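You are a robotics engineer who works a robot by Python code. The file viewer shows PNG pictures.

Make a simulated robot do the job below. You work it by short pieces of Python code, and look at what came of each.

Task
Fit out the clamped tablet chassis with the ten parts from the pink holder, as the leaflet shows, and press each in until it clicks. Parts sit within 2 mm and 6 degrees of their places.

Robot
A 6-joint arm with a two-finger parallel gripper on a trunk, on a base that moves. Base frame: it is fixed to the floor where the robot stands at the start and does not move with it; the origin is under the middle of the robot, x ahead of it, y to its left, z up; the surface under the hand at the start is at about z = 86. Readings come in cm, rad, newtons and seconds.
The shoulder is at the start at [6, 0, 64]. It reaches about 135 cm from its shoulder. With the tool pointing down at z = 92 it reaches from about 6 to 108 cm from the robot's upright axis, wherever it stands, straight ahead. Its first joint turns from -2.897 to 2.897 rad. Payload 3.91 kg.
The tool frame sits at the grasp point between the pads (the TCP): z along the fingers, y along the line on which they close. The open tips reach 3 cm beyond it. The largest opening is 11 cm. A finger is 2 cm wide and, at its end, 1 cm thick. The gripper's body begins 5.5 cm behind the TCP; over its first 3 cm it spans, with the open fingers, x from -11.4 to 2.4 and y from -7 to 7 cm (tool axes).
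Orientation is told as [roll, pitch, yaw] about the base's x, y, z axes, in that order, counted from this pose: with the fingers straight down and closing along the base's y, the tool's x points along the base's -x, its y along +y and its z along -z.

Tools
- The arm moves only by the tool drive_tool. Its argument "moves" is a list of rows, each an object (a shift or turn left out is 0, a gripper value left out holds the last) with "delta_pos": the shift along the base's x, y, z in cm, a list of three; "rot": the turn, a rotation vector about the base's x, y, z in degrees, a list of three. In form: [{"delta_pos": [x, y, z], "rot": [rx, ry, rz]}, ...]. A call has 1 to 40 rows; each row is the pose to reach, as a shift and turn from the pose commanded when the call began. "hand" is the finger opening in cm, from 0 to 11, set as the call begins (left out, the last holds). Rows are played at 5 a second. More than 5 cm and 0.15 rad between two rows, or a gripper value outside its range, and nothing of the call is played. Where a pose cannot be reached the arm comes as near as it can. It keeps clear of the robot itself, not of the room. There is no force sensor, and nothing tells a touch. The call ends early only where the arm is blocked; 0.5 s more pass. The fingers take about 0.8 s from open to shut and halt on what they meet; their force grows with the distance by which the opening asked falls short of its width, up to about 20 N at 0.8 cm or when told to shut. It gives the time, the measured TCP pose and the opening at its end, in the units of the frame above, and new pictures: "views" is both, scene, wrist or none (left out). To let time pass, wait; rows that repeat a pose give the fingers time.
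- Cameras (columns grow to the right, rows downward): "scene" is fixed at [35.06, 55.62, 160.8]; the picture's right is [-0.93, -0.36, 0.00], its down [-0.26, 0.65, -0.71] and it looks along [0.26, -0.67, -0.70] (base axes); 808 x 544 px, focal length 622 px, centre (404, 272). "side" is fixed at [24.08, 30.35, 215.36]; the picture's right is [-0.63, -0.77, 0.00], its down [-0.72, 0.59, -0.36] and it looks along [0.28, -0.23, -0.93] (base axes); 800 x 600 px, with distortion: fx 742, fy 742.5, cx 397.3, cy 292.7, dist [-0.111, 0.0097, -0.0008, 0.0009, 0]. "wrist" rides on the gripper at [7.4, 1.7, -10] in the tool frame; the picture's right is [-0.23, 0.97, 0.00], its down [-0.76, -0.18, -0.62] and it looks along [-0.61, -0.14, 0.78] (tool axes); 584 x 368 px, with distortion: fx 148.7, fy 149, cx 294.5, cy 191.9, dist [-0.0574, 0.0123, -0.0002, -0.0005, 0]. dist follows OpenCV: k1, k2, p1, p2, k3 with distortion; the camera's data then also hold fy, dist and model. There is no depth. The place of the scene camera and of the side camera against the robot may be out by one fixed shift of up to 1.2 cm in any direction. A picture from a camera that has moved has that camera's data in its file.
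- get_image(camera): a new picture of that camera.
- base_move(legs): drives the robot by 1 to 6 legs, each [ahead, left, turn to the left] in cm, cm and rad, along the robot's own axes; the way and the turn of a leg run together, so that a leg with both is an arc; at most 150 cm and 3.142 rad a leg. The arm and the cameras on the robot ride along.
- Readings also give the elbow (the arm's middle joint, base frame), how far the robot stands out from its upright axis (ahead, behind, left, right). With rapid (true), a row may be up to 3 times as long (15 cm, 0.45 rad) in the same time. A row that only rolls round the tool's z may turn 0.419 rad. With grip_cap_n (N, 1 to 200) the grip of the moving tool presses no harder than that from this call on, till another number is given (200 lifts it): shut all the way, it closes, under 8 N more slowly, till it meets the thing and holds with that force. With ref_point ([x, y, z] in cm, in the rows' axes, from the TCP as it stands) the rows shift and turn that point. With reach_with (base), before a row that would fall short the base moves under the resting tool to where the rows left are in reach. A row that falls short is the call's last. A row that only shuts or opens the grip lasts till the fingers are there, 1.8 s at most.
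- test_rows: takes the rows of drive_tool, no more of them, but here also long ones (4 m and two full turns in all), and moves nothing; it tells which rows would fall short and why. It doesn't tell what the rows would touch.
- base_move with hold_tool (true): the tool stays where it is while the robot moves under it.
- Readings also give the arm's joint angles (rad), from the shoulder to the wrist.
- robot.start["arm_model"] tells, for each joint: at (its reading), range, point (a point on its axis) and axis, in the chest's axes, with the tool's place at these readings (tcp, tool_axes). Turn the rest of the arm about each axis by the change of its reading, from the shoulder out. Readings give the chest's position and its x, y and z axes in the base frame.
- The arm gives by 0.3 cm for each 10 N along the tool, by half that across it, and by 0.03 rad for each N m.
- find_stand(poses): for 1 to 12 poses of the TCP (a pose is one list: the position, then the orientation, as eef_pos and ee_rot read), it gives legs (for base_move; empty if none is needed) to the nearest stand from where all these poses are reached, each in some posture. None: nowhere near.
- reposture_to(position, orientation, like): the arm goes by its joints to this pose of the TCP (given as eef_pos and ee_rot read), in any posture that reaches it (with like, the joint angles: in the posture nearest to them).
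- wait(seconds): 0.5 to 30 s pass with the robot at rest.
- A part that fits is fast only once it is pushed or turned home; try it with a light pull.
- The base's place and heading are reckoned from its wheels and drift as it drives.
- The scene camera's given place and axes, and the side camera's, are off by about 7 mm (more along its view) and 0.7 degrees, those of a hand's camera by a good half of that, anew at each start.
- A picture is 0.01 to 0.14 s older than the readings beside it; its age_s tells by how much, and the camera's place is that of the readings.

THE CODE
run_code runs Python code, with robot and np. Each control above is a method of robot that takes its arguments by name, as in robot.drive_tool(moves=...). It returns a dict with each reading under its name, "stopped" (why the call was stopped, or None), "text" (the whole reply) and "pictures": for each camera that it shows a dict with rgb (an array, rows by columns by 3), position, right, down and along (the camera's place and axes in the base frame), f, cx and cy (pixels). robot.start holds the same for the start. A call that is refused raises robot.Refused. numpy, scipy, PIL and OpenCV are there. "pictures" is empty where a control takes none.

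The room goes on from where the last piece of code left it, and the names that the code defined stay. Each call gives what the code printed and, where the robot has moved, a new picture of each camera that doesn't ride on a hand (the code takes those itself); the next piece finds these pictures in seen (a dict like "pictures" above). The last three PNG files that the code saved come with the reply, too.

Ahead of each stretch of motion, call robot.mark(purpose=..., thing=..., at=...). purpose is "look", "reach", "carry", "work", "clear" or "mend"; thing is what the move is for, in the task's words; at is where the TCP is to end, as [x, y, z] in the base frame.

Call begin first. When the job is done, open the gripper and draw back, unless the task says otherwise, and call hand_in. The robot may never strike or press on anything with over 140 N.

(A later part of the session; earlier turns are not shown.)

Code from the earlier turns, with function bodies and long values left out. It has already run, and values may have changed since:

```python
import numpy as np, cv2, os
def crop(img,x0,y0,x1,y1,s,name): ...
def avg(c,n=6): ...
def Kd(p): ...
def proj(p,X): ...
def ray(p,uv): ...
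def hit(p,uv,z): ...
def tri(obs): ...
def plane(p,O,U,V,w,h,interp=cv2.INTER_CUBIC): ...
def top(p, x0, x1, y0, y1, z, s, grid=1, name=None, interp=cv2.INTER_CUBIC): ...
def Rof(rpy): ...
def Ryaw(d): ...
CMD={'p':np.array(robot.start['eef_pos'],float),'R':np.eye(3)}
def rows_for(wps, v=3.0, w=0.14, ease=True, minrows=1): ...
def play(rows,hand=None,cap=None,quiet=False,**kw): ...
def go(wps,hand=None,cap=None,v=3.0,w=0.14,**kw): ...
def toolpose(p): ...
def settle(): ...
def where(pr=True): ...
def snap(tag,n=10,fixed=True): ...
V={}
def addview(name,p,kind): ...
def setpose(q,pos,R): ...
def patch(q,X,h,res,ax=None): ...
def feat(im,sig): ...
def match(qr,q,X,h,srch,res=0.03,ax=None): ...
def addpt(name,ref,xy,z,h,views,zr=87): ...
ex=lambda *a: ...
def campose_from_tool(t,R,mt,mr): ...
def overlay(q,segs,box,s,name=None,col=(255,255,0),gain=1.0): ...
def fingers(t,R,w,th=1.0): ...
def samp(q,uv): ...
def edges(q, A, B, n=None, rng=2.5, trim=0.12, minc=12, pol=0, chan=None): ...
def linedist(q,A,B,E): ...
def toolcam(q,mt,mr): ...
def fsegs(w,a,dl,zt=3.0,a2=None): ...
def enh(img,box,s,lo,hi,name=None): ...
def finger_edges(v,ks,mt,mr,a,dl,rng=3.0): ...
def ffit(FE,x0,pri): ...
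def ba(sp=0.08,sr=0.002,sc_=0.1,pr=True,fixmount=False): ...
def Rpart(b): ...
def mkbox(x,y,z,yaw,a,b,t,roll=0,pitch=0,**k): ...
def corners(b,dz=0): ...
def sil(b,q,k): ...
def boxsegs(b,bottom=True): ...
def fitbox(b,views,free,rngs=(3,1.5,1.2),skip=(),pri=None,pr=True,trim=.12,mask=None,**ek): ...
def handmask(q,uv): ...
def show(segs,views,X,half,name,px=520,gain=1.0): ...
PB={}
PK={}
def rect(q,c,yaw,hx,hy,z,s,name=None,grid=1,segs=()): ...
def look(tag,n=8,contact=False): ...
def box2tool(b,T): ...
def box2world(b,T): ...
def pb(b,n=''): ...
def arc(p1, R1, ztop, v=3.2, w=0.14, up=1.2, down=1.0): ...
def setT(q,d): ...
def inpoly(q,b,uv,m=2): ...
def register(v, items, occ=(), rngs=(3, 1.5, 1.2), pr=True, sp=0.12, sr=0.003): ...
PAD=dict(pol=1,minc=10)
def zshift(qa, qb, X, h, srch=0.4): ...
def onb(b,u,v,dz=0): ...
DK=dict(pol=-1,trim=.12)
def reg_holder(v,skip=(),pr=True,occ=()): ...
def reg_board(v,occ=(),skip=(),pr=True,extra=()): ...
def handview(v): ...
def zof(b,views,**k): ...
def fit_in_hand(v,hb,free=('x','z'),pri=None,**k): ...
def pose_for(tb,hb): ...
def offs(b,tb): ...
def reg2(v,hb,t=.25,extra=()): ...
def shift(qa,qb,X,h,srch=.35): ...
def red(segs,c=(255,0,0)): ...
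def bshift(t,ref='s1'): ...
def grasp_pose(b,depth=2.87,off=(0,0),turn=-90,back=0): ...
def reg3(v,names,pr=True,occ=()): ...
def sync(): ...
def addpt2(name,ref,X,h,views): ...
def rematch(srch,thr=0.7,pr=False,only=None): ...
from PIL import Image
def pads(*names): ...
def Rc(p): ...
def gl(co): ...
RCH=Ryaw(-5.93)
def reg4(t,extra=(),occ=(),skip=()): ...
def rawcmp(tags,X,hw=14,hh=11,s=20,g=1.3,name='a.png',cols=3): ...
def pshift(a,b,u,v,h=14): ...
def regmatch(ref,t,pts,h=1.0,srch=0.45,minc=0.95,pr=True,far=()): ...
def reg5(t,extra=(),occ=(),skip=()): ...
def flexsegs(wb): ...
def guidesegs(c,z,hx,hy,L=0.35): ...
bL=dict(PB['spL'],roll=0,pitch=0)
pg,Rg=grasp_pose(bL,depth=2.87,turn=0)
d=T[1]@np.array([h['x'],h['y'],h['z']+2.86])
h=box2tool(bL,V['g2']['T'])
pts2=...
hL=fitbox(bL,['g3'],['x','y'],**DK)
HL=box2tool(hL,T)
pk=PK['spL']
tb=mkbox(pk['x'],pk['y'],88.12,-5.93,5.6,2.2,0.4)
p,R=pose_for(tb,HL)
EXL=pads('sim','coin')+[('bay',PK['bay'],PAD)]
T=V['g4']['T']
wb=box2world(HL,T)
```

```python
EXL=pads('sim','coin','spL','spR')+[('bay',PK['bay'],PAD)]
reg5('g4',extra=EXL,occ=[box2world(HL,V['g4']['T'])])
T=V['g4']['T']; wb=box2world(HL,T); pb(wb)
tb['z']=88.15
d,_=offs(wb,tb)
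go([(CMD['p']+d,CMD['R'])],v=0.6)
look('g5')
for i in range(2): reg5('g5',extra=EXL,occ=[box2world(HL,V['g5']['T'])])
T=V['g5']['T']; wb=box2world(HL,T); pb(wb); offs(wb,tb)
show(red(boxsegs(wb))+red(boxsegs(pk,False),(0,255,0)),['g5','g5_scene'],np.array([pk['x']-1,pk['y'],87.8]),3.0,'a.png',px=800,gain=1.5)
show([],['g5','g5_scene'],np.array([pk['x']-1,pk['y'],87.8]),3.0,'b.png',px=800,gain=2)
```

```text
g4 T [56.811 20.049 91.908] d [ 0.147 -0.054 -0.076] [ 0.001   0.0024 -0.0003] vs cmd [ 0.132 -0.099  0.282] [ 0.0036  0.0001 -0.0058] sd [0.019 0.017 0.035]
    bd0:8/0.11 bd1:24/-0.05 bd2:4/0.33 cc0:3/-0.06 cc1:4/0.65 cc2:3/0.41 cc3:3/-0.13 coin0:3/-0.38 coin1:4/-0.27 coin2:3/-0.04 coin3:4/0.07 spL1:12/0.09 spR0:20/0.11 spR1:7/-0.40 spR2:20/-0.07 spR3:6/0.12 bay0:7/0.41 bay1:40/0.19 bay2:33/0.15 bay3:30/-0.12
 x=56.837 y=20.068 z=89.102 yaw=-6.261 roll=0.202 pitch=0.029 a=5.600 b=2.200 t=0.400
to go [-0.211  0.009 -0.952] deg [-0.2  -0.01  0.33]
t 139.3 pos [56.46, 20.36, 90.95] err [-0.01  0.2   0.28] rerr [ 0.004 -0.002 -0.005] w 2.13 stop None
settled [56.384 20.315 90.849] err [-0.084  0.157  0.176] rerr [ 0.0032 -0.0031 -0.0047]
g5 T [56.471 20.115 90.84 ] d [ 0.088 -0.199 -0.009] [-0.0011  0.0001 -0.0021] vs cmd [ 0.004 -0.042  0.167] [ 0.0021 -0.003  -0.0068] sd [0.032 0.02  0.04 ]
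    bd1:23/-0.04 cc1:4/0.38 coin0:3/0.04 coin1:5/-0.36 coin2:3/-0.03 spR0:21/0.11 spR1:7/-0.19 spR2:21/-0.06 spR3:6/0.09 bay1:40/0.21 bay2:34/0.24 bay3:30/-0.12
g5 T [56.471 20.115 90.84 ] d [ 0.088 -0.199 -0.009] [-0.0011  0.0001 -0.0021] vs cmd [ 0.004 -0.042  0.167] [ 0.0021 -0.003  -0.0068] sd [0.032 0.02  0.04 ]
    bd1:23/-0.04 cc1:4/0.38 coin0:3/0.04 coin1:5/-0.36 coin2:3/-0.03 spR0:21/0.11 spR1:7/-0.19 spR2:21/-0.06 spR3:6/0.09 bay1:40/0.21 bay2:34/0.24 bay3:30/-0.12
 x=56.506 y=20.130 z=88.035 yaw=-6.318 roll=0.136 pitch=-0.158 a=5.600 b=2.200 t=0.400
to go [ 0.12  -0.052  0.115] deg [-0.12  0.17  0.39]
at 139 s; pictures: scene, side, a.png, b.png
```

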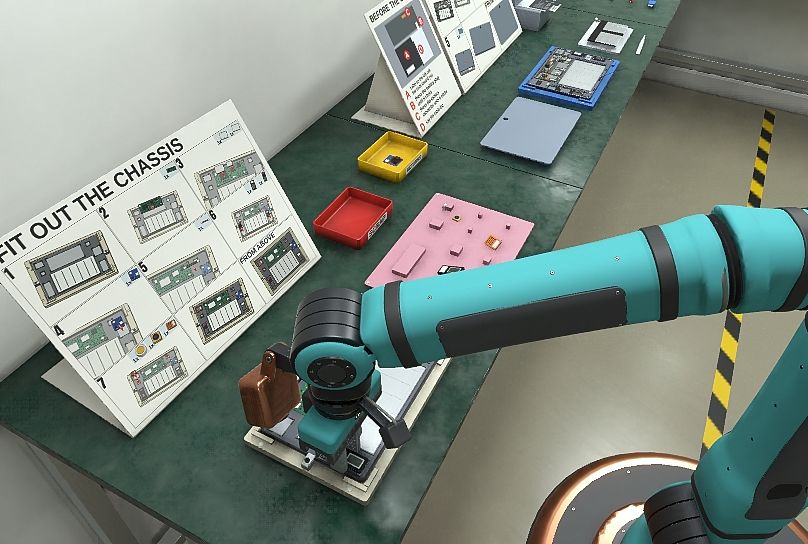

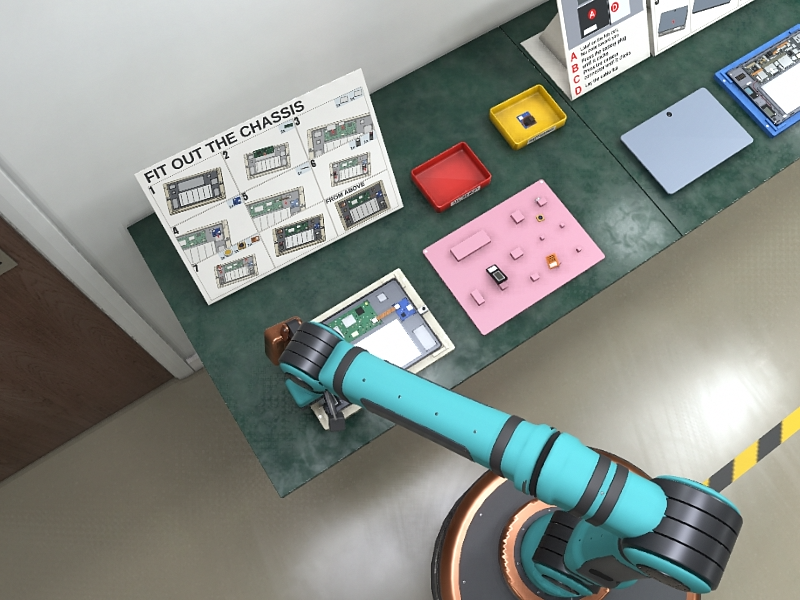

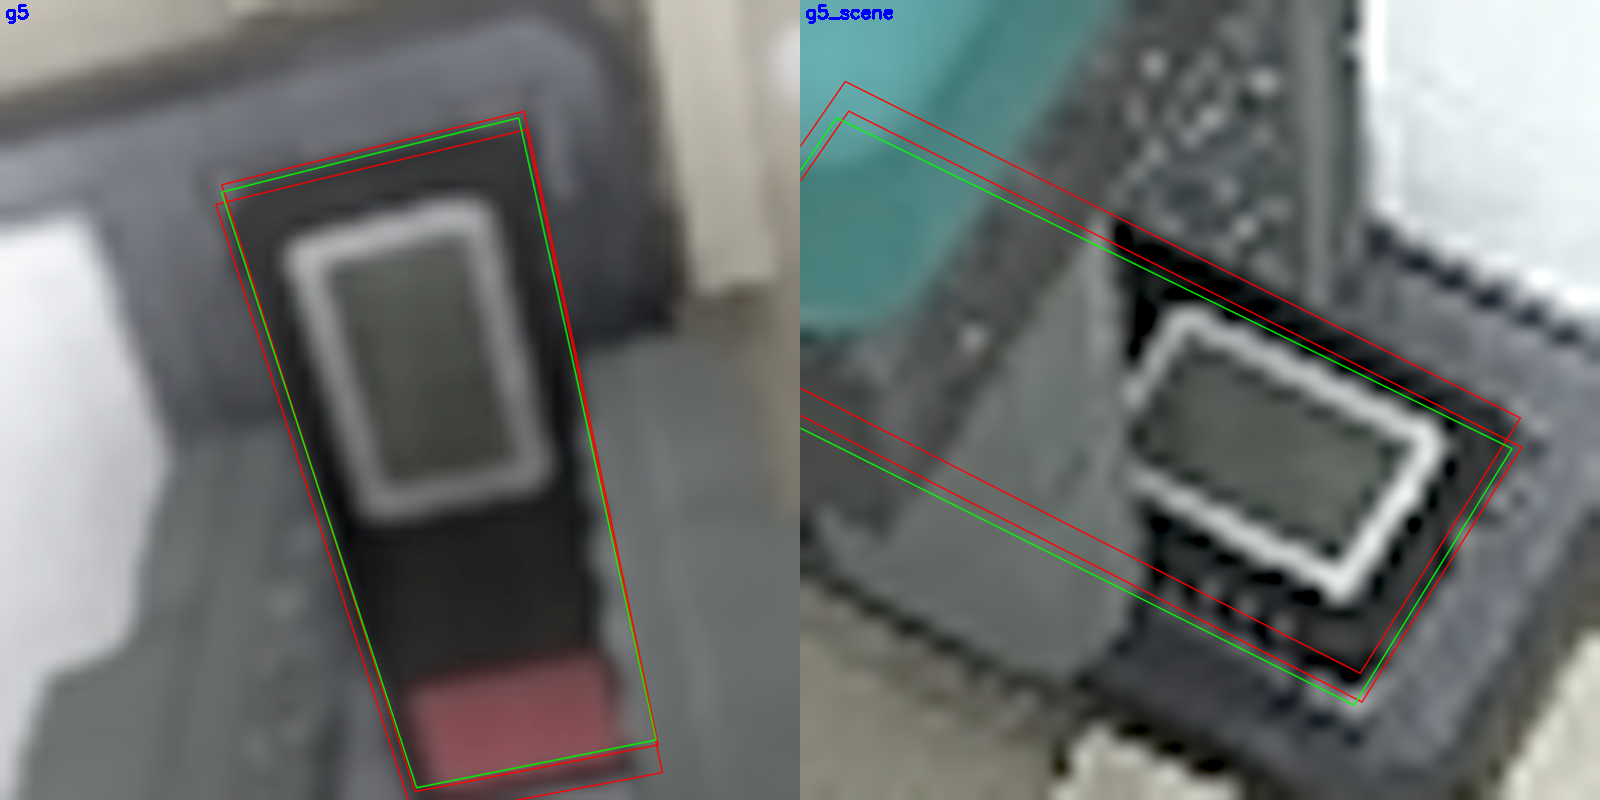

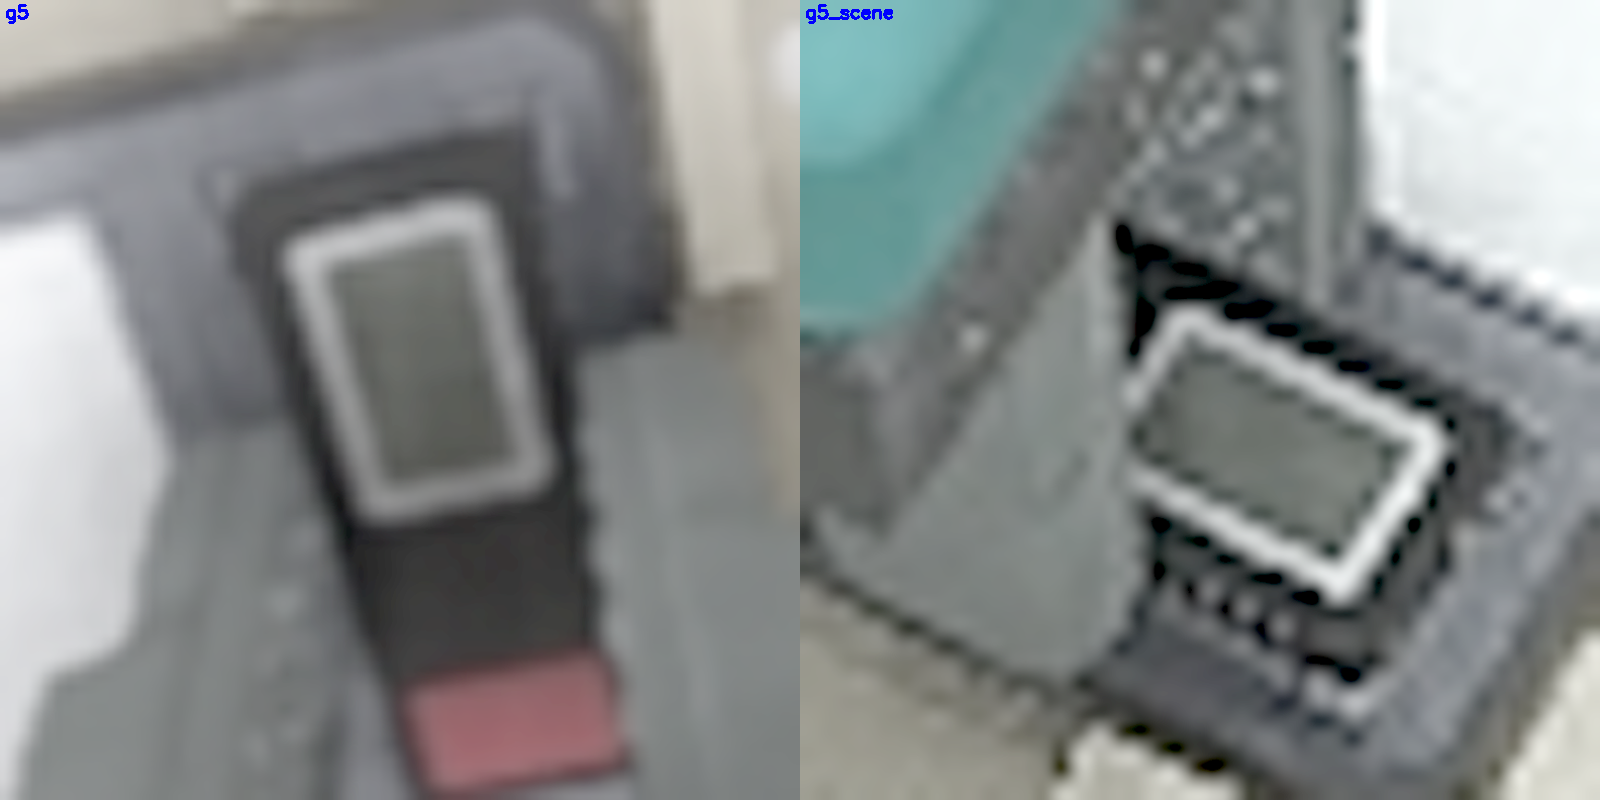

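```python
def chp(u,v,z): return np.array([64.197,10.142,0])+RCH@np.array([u,v,0])+np.array([0,0,z])
def tochassis(X): return RCH.T@(np.array(X)-np.array([64.197,10.142,0]))
q=V['g4']
ptsL=[chp(-11.46,6.86,87.4),chp(-11.46,-8.8,87.4),chp(-2,8.8,87.4),chp(-12.3,10.6,87.75)]
for uv,z in [((322,123),87.0),((324,91),87.0),((276,112),87.4),((312,104),87.4),((81,164),87.0),((237,219),87.7)]:
    ptsL.append(np.ravel(hit(q,np.array(uv,float),z)))
Tb=V['g5']['T']; d_old=V['g5']['d'].copy()
T=regmatch('g4','g5',ptsL,h=0.9,minc=0.9)
wb=box2world(HL,T); pb(wb); offs(wb,tb)
# silver frame
w4=box2world(HL,V['g4']['T']); c=onb(w4,-1.2,0,0)
fr=fitbox(dict(w4,x=c[0],y=c[1],z=c[2],a=2.2,b=1.5,t=0),['g4'],['x','y','a','b'],pol=1,trim=0.15,rngs=(4,2,1.2))
FRL=box2tool(fr,V['g4']['T']); pb(FRL)
for t in ['g3','g4','g5']:
    w_=box2world(FRL,V[t]['T']); f_=fitbox(w_,[t+'_scene'],['x','y'],pol=1,trim=0.15,pr=False); print(t,'scene-minus-wrist',round(f_['x']-w_['x'],3),round(f_['y']-w_['y'],3))
fitbox(pk,['g3_scene'],['x','y'],**PAD); pb(pk)
```

```text
g5 T [56.48  20.1   90.819] d [ 0.096  -0.2143 -0.03   -0.0015 -0.0011 -0.0014] n 10 res px [ 0.06 -0.14 -0.3  -0.03 -0.03 -0.02  0.04  0.13 -0.01 -0.11 -0.03  0.46
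 -0.15  0.12  0.03 -0.05  0.02 -0.02  0.17  0.12]
 x=56.518 y=20.114 z=88.014 yaw=-6.279 roll=0.122 pitch=-0.227 a=5.600 b=2.200 t=0.400
to go [ 0.108 -0.036  0.136] deg [-0.1   0.24  0.35]
x=55.562±0.007 y=20.212±0.007 a=2.299±0.015 b=1.469±0.013
    g40:14/-0.00 g41:10/-0.01 g42:14/0.00 g43:9/-0.00
 x=-1.253 y=0.004 z=-2.808 yaw=0.000 roll=-0.238 pitch=-0.093 a=2.299 b=1.469 t=0.000
g3 scene-minus-wrist 0.007 -0.059
g4 scene-minus-wrist -0.035 -0.051
g5 scene-minus-wrist -0.045 -0.037
x=56.567±0.015 y=20.140±0.015
    g3_scene0:26/0.05 g3_scene1:10/0.00 g3_scene2:26/0.06 g3_scene3:10/-0.01
 x=56.625 y=20.078 z=87.400 yaw=-5.929 roll=0.000 pitch=0.000 a=5.618 b=2.209 t=0.000
at 139 s; pictures: none, as the robot has not moved
```

```python
go([(CMD['p']+np.array([0.09,-0.02,0.02]),Ryaw(0.3)@CMD['R'])],v=0.5)
look('g6'); T=regmatch('g5','g6',ptsL,h=0.9,minc=0.9); wb=box2world(HL,T); pb(wb); d,_=offs(wb,tb)
if abs(d[0])<0.07 and abs(d[1])<0.07:
    robot.mark(purpose='clear',thing='red speaker',at=[float(v) for v in CMD['p']])
    play([(CMD['p'],CMD['R'])],hand=2.7)
    look('g7'); T=regmatch('g5','g7',ptsL,h=0.9,minc=0.9)
    w_=box2world(FRL,V['g6']['T']); pb(w_)
    f6=fitbox(w_,['g6','g6_scene'],['x','y','z'],pol=1,trim=0.15)
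    f7=fitbox(dict(w_,z=w_['z']-0.1),['g7','g7_scene'],['x','y','z','yaw'],pol=1,trim=0.15)
    show(red(boxsegs(dict(tb,z=87.92))),['g7','g7_scene'],np.array([pk['x'],pk['y'],87.8]),3.6,'a.png',px=800,gain=1.8)
```

```text
t 139.8 pos [56.48, 20.33, 90.95] err [-0.08  0.19  0.26] rerr [ 0.008 -0.    -0.004] w 2.13 stop None
settled [56.401 20.188 90.827] err [-0.156  0.051  0.134] rerr [ 0.0068 -0.0012 -0.0034]
g6 T [56.483 20.082 90.819] d [ 0.0815 -0.1068 -0.0082 -0.0004 -0.0034 -0.0015] n 10 res px [-0.05  0.   -0.05 -0.02  0.06 -0.02  0.05  0.02 -0.08  0.1  -0.11  0.
  0.13  0.    0.08 -0.13  0.04  0.02 -0.14 -0.  ]
 x=56.522 y=20.108 z=88.014 yaw=-5.908 roll=0.392 pitch=-0.229 a=5.600 b=2.200 t=0.400
to go [ 0.103 -0.031  0.136] deg [-0.37  0.27 -0.02]
at 140 s; pictures: scene, side
```

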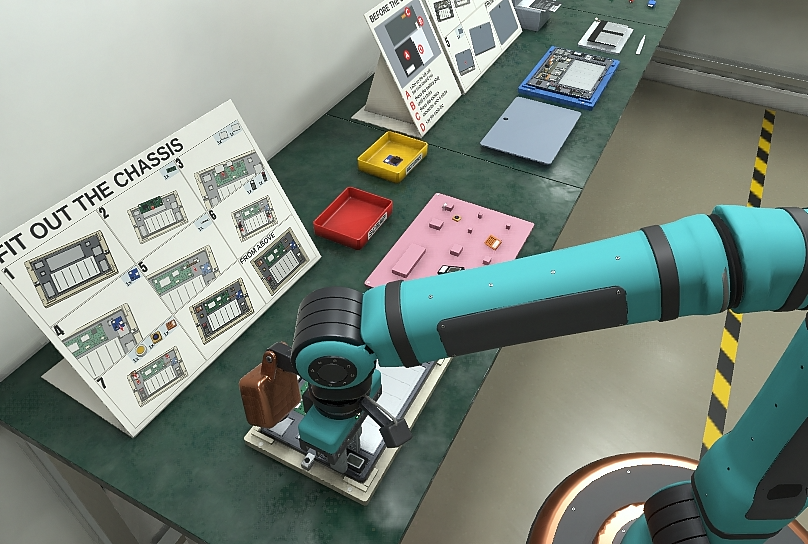

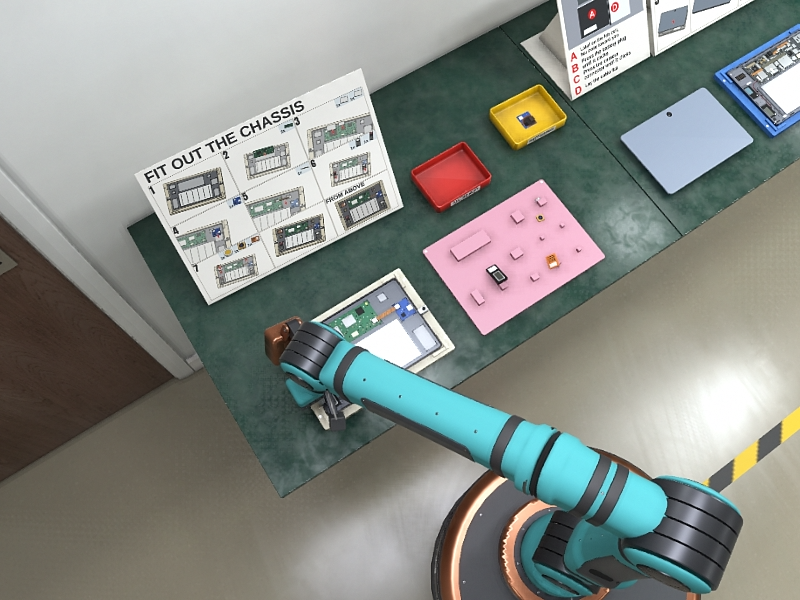

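```python
go([(CMD['p']+np.array([0.06,-0.02,0.07]),CMD['R'])],v=0.5)
look('g6'); T=regmatch('g5','g6',ptsL,h=0.9,minc=0.9); wb=box2world(HL,T); pb(wb); d,_=offs(wb,tb)
if abs(d[0])<0.07 and abs(d[1])<0.07:
    robot.mark(purpose='clear',thing='red speaker',at=[float(v) for v in CMD['p']])
    play([(CMD['p'],CMD['R'])],hand=2.7)
    look('g7'); T=regmatch('g5','g7',ptsL,h=0.9,minc=0.9)
    w_=box2world(FRL,V['g6']['T']); pb(w_)
    f6=fitbox(w_,['g6','g6_scene'],['x','y','z'],pol=1,trim=0.15)
    f7=fitbox(dict(w_,z=w_['z']-0.1),['g7','g7_scene'],['x','y','z','yaw'],pol=1,trim=0.15)
    show(red(boxsegs(dict(tb,z=87.92))),['g7','g7_scene'],np.array([pk['x'],pk['y'],87.8]),3.6,'a.png',px=800,gain=1.8)
```

```text
t 140.0 pos [56.48, 20.33, 90.95] err [-0.14  0.21  0.19] rerr [ 0.008 -0.    -0.002] w 2.13 stop None
settled [56.4   20.184 90.825] err [-0.218  0.067  0.062] rerr [ 0.0068 -0.0009 -0.0025]
g6 T [56.484 20.073 90.825] d [ 0.0843 -0.1112  0.0006  0.0004 -0.0029 -0.0013] n 10 res px [-0.04 -0.    0.    0.02  0.1   0.01  0.1  -0.03 -0.05  0.16 -0.11  0.02
  0.01  0.04  0.06 -0.15  0.01 -0.01 -0.18 -0.03]
 x=56.521 y=20.103 z=88.020 yaw=-5.847 roll=0.437 pitch=-0.177 a=5.600 b=2.200 t=0.400
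to go [ 0.104 -0.025  0.13 ] deg [-0.42  0.22 -0.08]
at 140 s; pictures: scene, side
```

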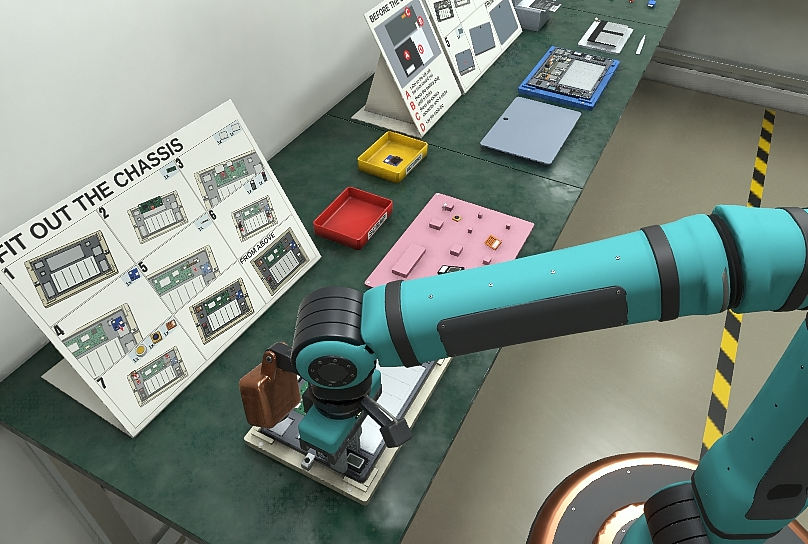

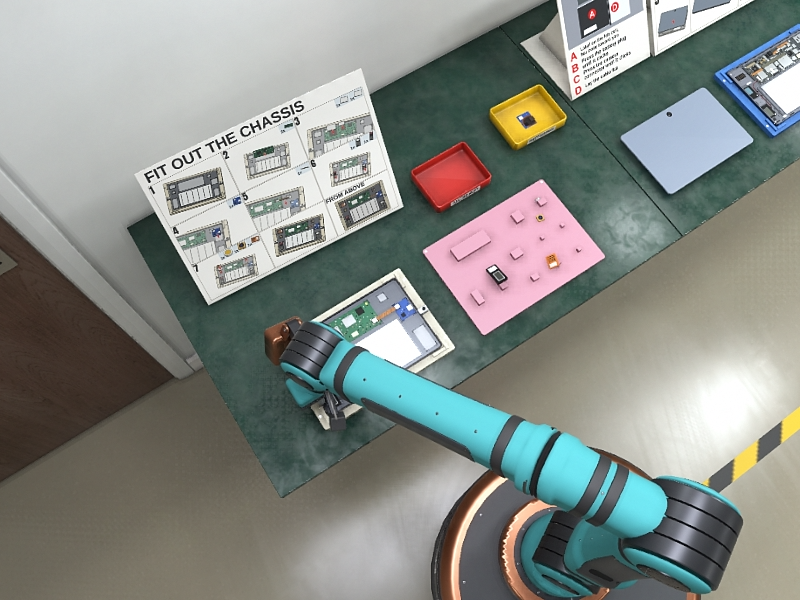

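```python
for t in ['g3','g4','g5','g6']:
    w_=box2world(FRL,V[t]['T']); f_=fitbox(w_,[t],['x','y'],pol=1,trim=0.15,pr=False); pb(box2tool(f_,V[t]['T']),t)
X=onb(dict(pk),-2.6,0,0.1)
show([],['g4','g6','g3_scene','g6_scene'],X,1.9,'a.png',px=700,gain=2.0)
b0=dict(pk,z=87.67,a=5.95,b=2.55)
show(red(boxsegs(b0,False),(0,255,0))+red(boxsegs(wb)[1:2]),['g4','g6','g3_scene','g6_scene'],X,1.9,'b.png',px=700,gain=2.0)
```

```text
g3 x=-1.258 y=0.007 z=-2.808 yaw=-0.000 roll=-0.238 pitch=-0.093 a=2.299 b=1.469 t=0.000
g4 x=-1.253 y=0.004 z=-2.808 yaw=-0.000 roll=-0.238 pitch=-0.093 a=2.299 b=1.469 t=0.000
g5 x=-1.252 y=0.005 z=-2.808 yaw=0.000 roll=-0.238 pitch=-0.093 a=2.299 b=1.469 t=0.000
g6 x=-1.254 y=0.005 z=-2.808 yaw=-0.000 roll=-0.238 pitch=-0.093 a=2.299 b=1.469 t=0.000
at 140 s; pictures: a.png, b.png
```

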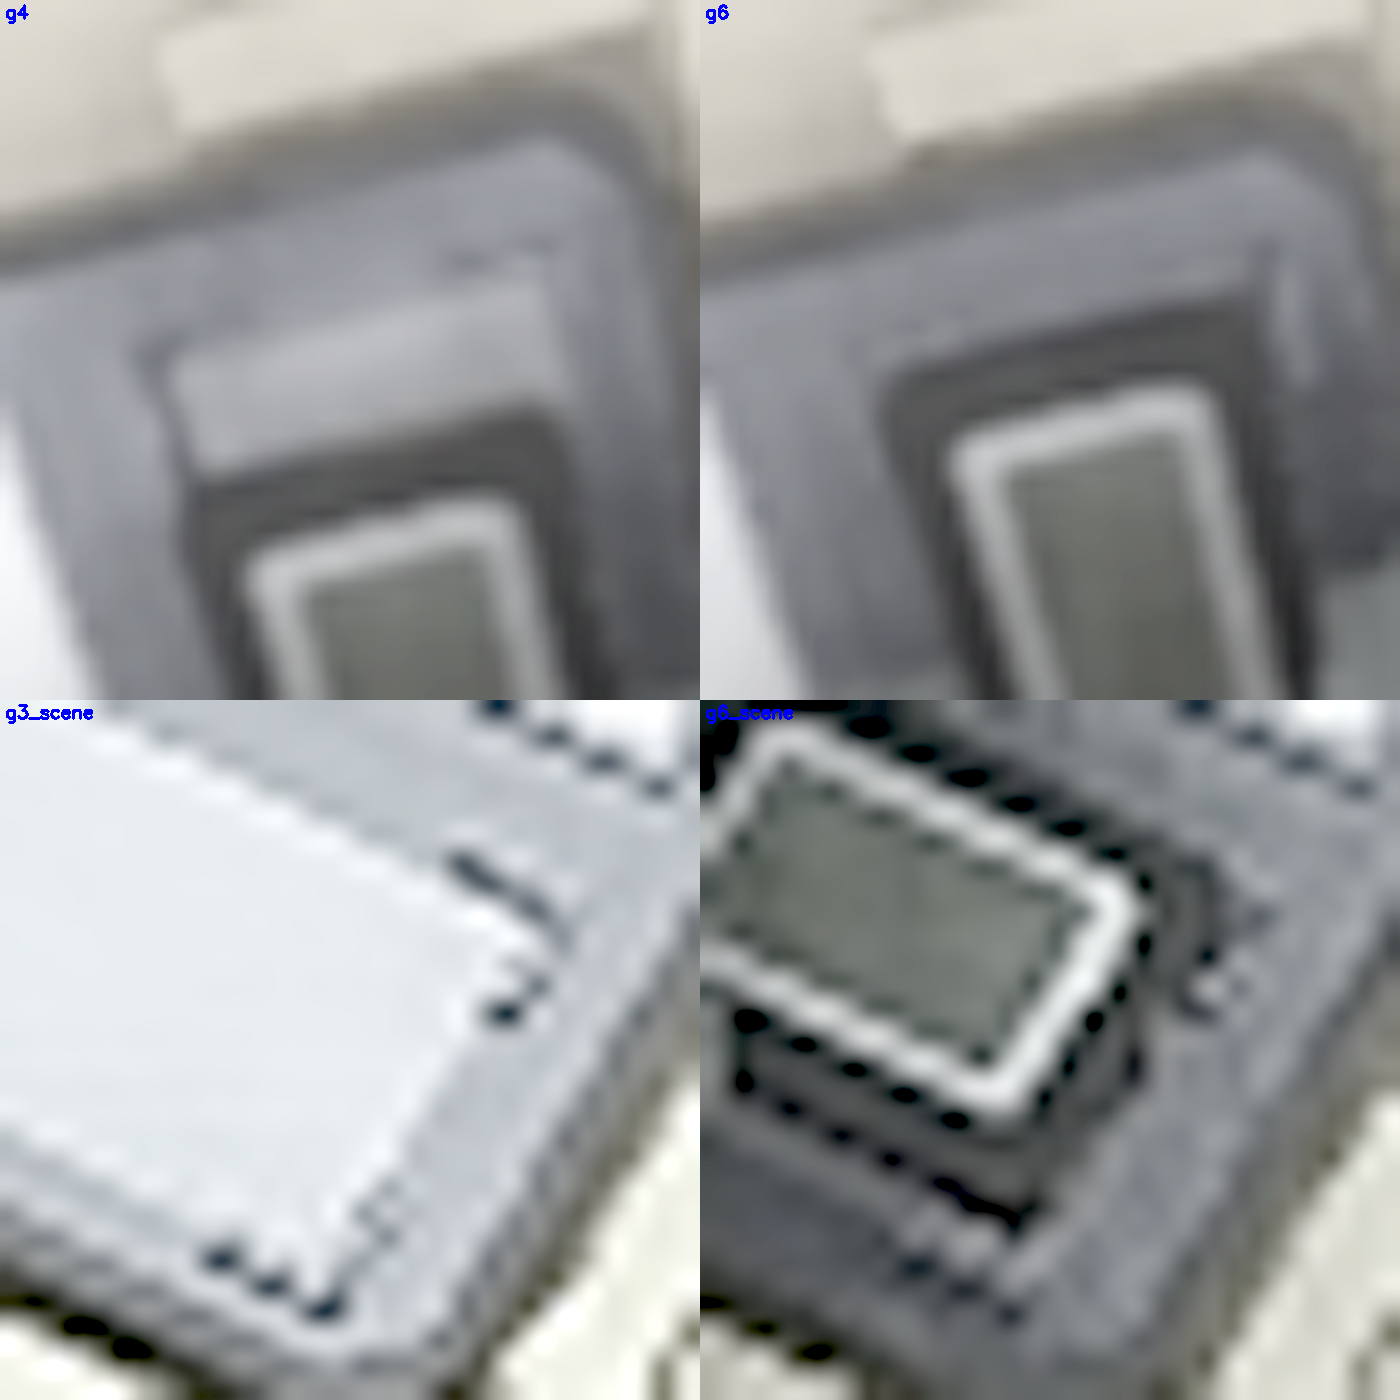

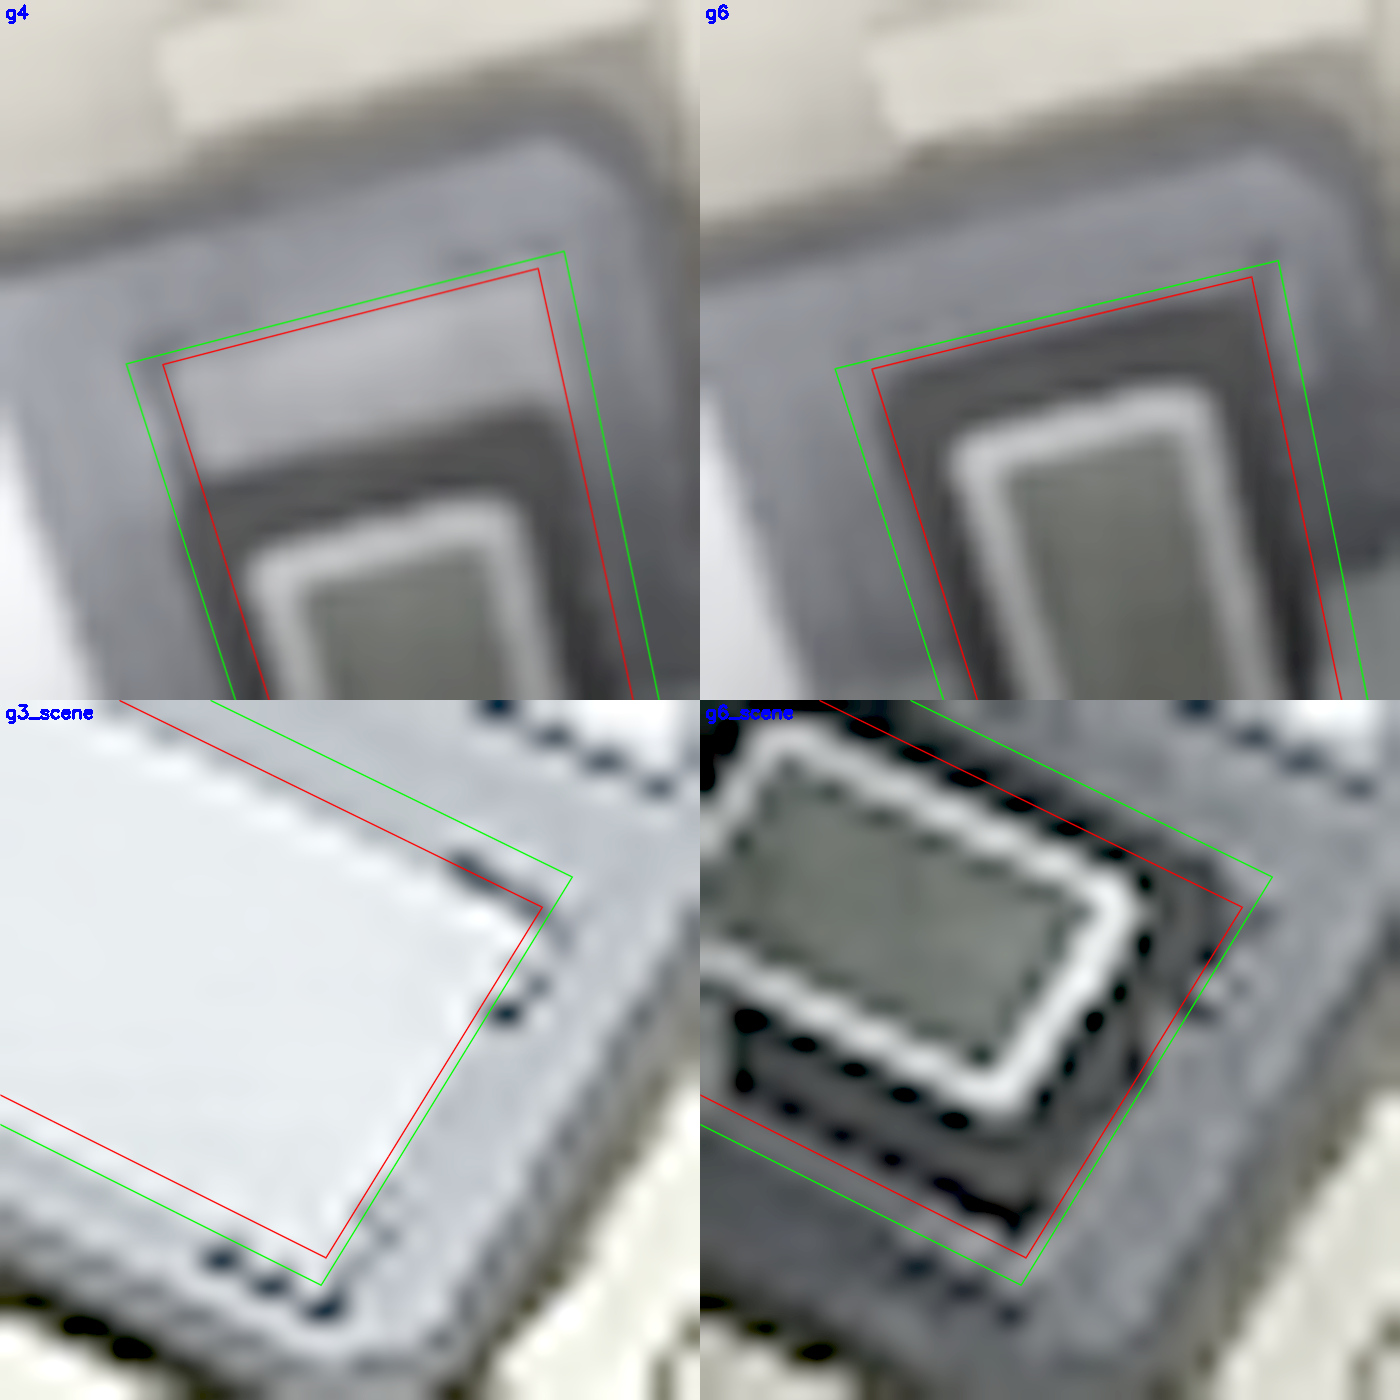

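```python
robot.mark(purpose='clear',thing='red speaker',at=[float(v) for v in CMD['p']])
play([(CMD['p'],CMD['R'])],hand=2.6)
look('g7'); T=regmatch('g5','g7',ptsL,h=0.9,minc=0.9)
w_=box2world(FRL,V['g6']['T']); pb(w_)
f6=fitbox(w_,['g6','g6_scene'],['x','y','z'],pol=1,trim=0.15)
f7=fitbox(dict(w_,z=w_['z']-0.1),['g7','g7_scene'],['x','y','z','yaw'],pol=1,trim=0.15)
show(red(boxsegs(dict(tb,z=87.92))),['g7','g7_scene'],np.array([pk['x'],pk['y'],87.8]),3.6,'a.png',px=800,gain=1.8)
```

```text
t 140.6 pos [56.42, 20.28, 91.03] err [-0.2   0.16  0.27] rerr [-0.    -0.002 -0.002] w 2.55 stop None
settled [56.513 20.156 90.9  ] err [-0.105  0.039  0.137] rerr [-0.003  -0.0039 -0.001 ]
g7 T [56.605 20.024 90.832] d [ 0.0914 -0.1324 -0.0673  0.0005  0.0013 -0.0015] n 10 res px [-0.   -0.02 -0.    0.04  0.02  0.04 -0.08  0.05  0.    0.33 -0.11 -0.06
  0.24  0.03  0.05 -0.04 -0.01 -0.04  0.54 -0.08]
 x=55.245 y=20.237 z=88.016 yaw=-5.847 roll=0.437 pitch=-0.177 a=2.299 b=1.469 t=0.000
x=55.207±0.018 y=20.250±0.010 z=88.096±0.039
    g60:14/-0.03 g61:10/-0.15 g62:14/-0.04 g63:9/-0.03 g6_scene0:9/-0.15 g6_scene1:6/0.14 g6_scene2:10/-0.03 g6_scene3:4/-0.68
x=55.329±0.019 y=20.251±0.010 z=87.860±0.041 yaw=-6.722±0.659
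    g70:14/-0.01 g71:10/-0.21 g72:14/-0.08 g73:9/-0.08 g7_scene0:9/-0.20 g7_scene1:6/0.10 g7_scene2:10/0.03 g7_scene3:6/-0.60
at 141 s; pictures: scene, side, a.png
```

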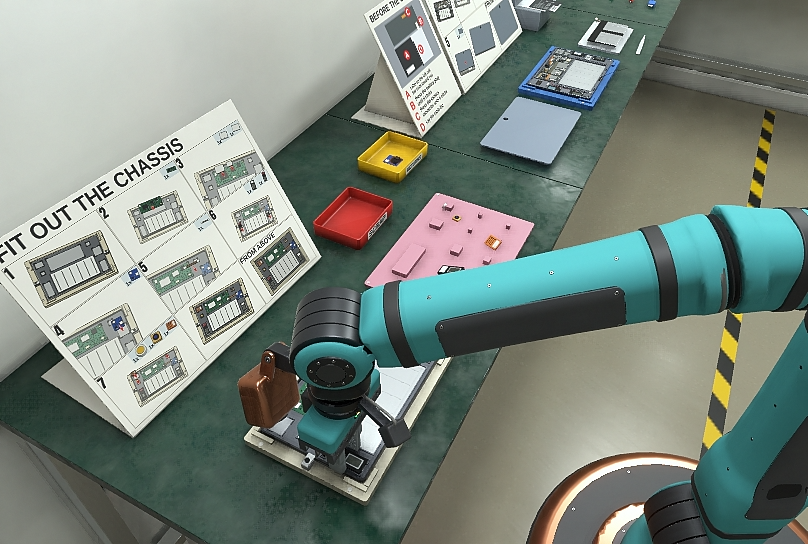

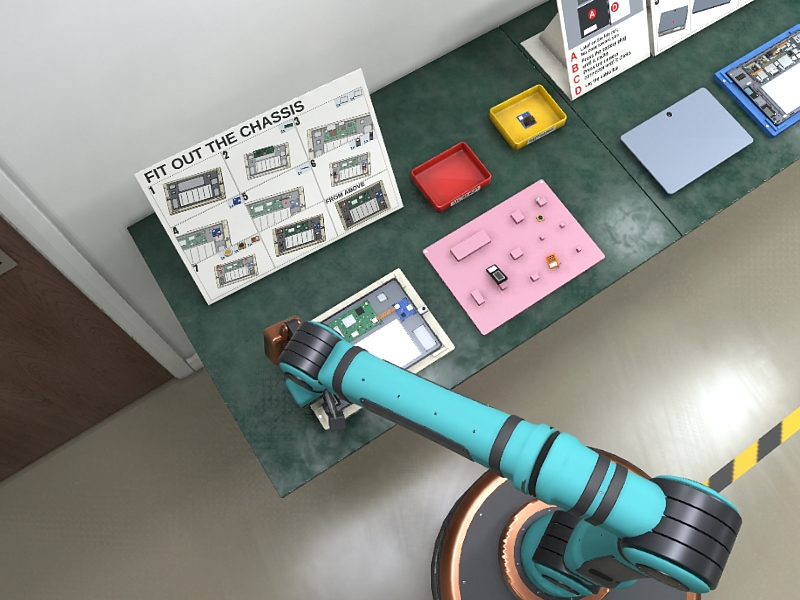

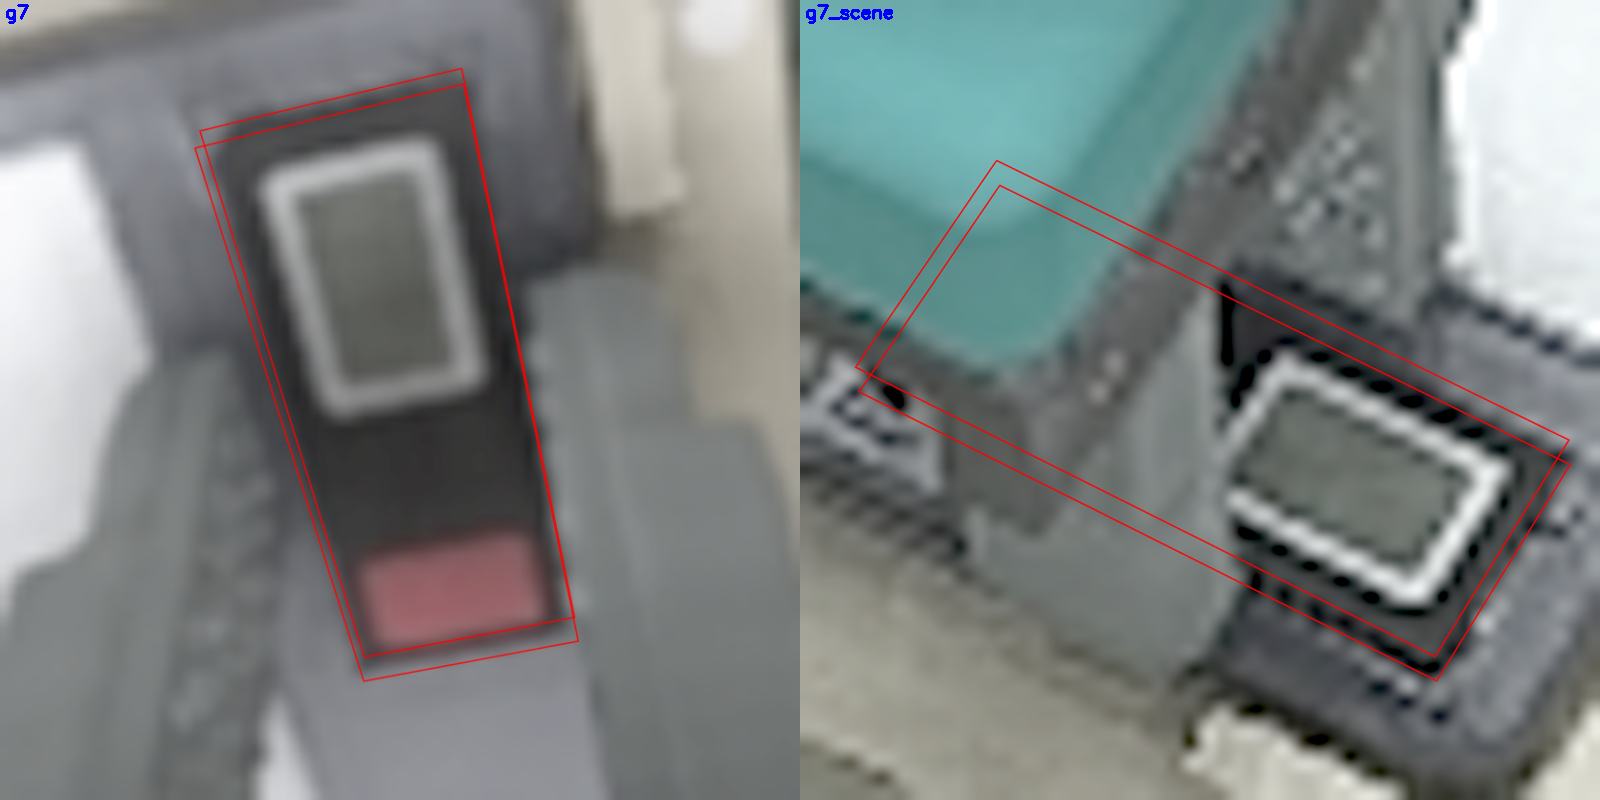

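```python
robot.mark(purpose='work',thing='red speaker',at=[56.62,20.08,90.78])
x,y=56.62,20.14; Rs=CMD['R']
play([(np.array([CMD['p'][0],CMD['p'][1],91.1]),Rs),(np.array([x,y,91.45]),Rs)])
play([(np.array([x,y,z]),Rs) for z in (91.4,91.15,90.85,90.55,90.25,90.0)],hand=0,cap=200)
look('g8',contact=True); T=regmatch('g7','g8',ptsL,h=0.9,minc=0.9)
play([(np.array([x,y,z]),Rs) for z in (90.9,91.3)])
look('g9'); T=regmatch('g7','g9',ptsL,h=0.9,minc=0.9)
for t in ['g7','g8','g9']:
    print(t,end=' '); fitbox(dict(f7,yaw=-5.93,roll=0,pitch=0),[t,t+'_scene'],['x','y','z'],pol=1,trim=0.15)
    print('   ',shift(V['g7_scene'],V[t+'_scene'],onb(f7,-0.6,0,0),0.9))
rawcmp(['g7_scene','g8_scene','g9_scene'],[55.0,20.2,87.8],hw=18,hh=16,s=15,g=1.6)
```

```text
t 141.4 pos [56.29, 20.4, 91.43] err [-0.33  0.26 -0.02] rerr [-0.001 -0.003 -0.002] w 2.53 stop None
t 143.1 pos [56.55, 20.35, 90.84] err [-0.07  0.21  0.84] rerr [-0.004 -0.005 -0.002] w 0.02 stop None
settled [56.497 20.116 90.845] err [-0.123 -0.024  0.845] rerr [-0.0039 -0.0043 -0.0011]
g8 T [56.609 20.062 90.757] d [ 0.1125 -0.0539 -0.0876 -0.0009  0.0007 -0.0014] n 9 res px [ 0.03 -0.04 -0.12 -0.04  0.02  0.06 -0.03 -0.22 -0.02  0.11 -0.6   0.19
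  0.08 -0.12  0.04  0.05 -0.81 -0.03]
t 144.0 pos [56.45, 20.23, 91.62] err [-0.17  0.09  0.32] rerr [-0.004 -0.004 -0.002] w 0.02 stop None
settled [56.342 20.113 91.524] err [-0.278 -0.027  0.224] rerr [-0.0038 -0.0029 -0.0017]
g9 T [56.556 20.067 91.453] d [ 0.2148 -0.046  -0.0706 -0.      0.0003 -0.0006] n 9 res px [-0.16  0.21 -0.04 -0.04  0.04  0.06 -0.1  -0.08 -0.03  0.06  0.17 -0.03
  0.15 -0.1   0.03  0.05 -0.75 -0.03]
g7 x=55.331±0.019 y=20.250±0.011 z=87.858±0.042
    g70:14/-0.02 g71:10/-0.16 g72:14/-0.10 g73:9/-0.09 g7_scene0:9/-0.21 g7_scene1:6/0.13 g7_scene2:10/0.01 g7_scene3:6/-0.62
     0.000  0.000 (1.00)
g8 x=55.340±0.019 y=20.256±0.012 z=87.746±0.051
    g80:8/-0.06 g81:9/-0.05 g82:8/-0.09 g8_scene0:10/-0.24 g8_scene1:6/0.10 g8_scene2:7/-0.01
    -0.020  0.049 (0.96)
g9 x=55.327±0.018 y=20.259±0.012 z=87.781±0.050
    g90:9/-0.03 g91:9/-0.03 g92:10/-0.05 g9_scene0:10/-0.18 g9_scene1:6/0.08 g9_scene2:8/-0.12
    -0.018  0.051 (0.96)
at 144 s; pictures: scene, side, a.png
```

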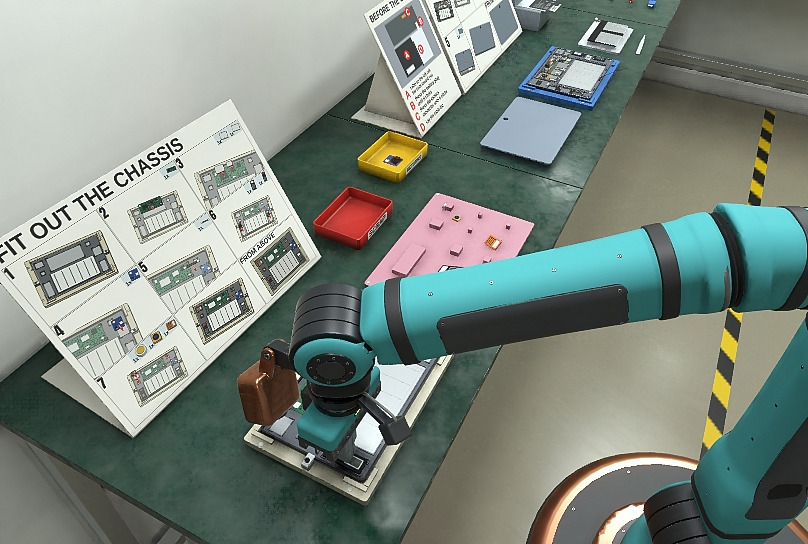

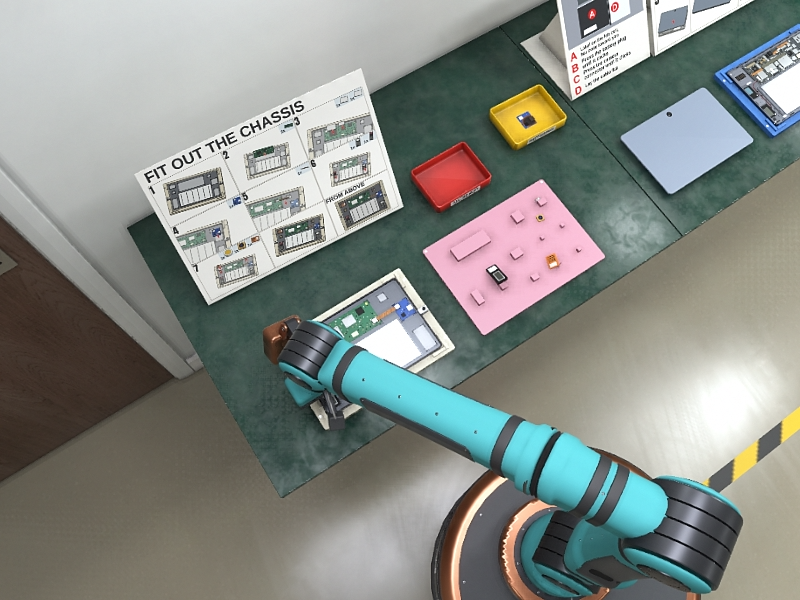

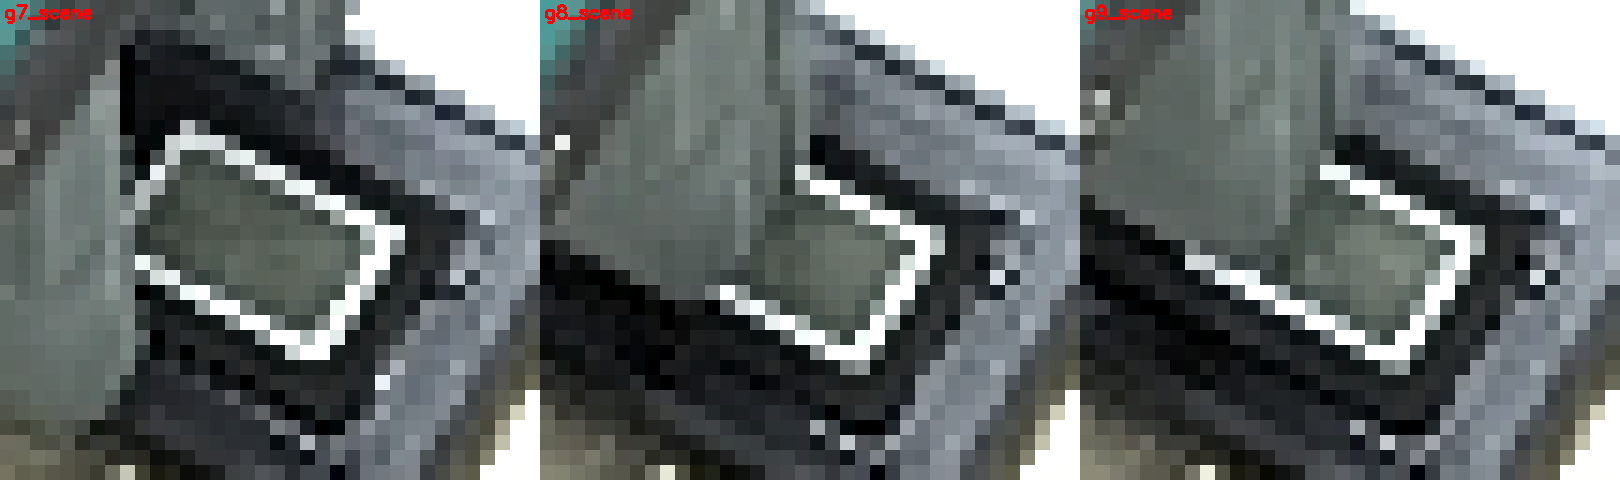

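```python
bR=fitbox(PB['spR'],['g9_side','g7_scene','f9','f1','f2','u1','t1','s1'],['x','y','z','yaw','roll','pitch'],**DK)
pb(PB['spR'])
pg,Rg=grasp_pose(bR,depth=2.86,turn=0); print(pg,np.round(Rg,3))
ph=pg+Rg@np.array([0,0,0.8])+np.array([0.1,0.15,-0.05])
rows=arc(ph,Rg,94.0,v=3.8,up=0.6)
robot.mark(purpose='reach',thing='white speaker',at=[float(v) for v in pg])
play(rows,hand=3.4,cap=200)
look('h1')
reg3('h1',['plate','spR','sim'])
T=V['h1']['T']; pb(box2tool(bR,T))
show(red(boxsegs(bR)),['h1','h1_scene'],np.array([55,-18.3,87.4]),4,'a.png',px=800)
Image.fromarray(V['h1']['rgb']).resize((1168,736),Image.LANCZOS).save('b.png')
```

```text
x=55.040±0.004 y=-18.317±0.003 z=87.599±0.010 yaw=-8.642±0.174 roll=-0.732±0.807 pitch=21.169±0.250
    g9_side0:12/-0.11 g9_side1:7/0.03 g9_side2:12/0.08 g9_side3:6/0.42 g7_scene0:3/-1.08 g7_scene2:13/0.11 g7_scene3:6/0.21 f90:9/0.26 f91:4/0.56 f92:9/-0.88 f93:7/-0.25 f12:25/-0.08 f22:17/0.02 t10:37/0.04 t11:23/-0.04 t12:33/0.17 t13:23/0.01 s10:37/0.04 s11:21/-0.05 s12:33/0.11 s13:20/-0.04
 x=55.041 y=-18.318 z=87.572 yaw=-9.526 roll=-2.377 pitch=20.350 a=4.352 b=2.151 t=0.403
[ 56.06655374 -18.43599795  90.26566167] [[ 0.922  0.146  0.359]
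 [-0.14   0.989 -0.042]
 [-0.361 -0.012  0.932]]
t 148.3 pos [56.43, -18.1, 91.38] err [-0.02  0.22  0.42] rerr [-0.001 -0.002  0.001] w 3.38 stop None
settled [ 56.31  -18.157  91.131] err [-0.143  0.162  0.169] rerr [-0.0029 -0.0034  0.0033]
h1 T [ 56.452 -18.235  91.178] d [ 0.141 -0.078  0.048] [ 0.0004  0.0019 -0.0029] vs cmd [-0.002  0.084  0.217] [-0.0024 -0.0015  0.0005] sd [0.015 0.015 0.022]
    plate0:31/0.11 plate1:40/0.02 plate2:28/0.09 spR0:25/-0.37 spR1:14/0.08 spR2:25/-0.09 spR3:12/-0.16 sim0:11/0.48 sim1:11/0.01 sim2:12/0.23 sim3:8/0.26
 x=-0.004 y=-0.235 z=-3.841 yaw=0.023 roll=0.126 pitch=0.106 a=4.352 b=2.151 t=0.403
at 148 s; pictures: scene, side, a.png, b.png
```

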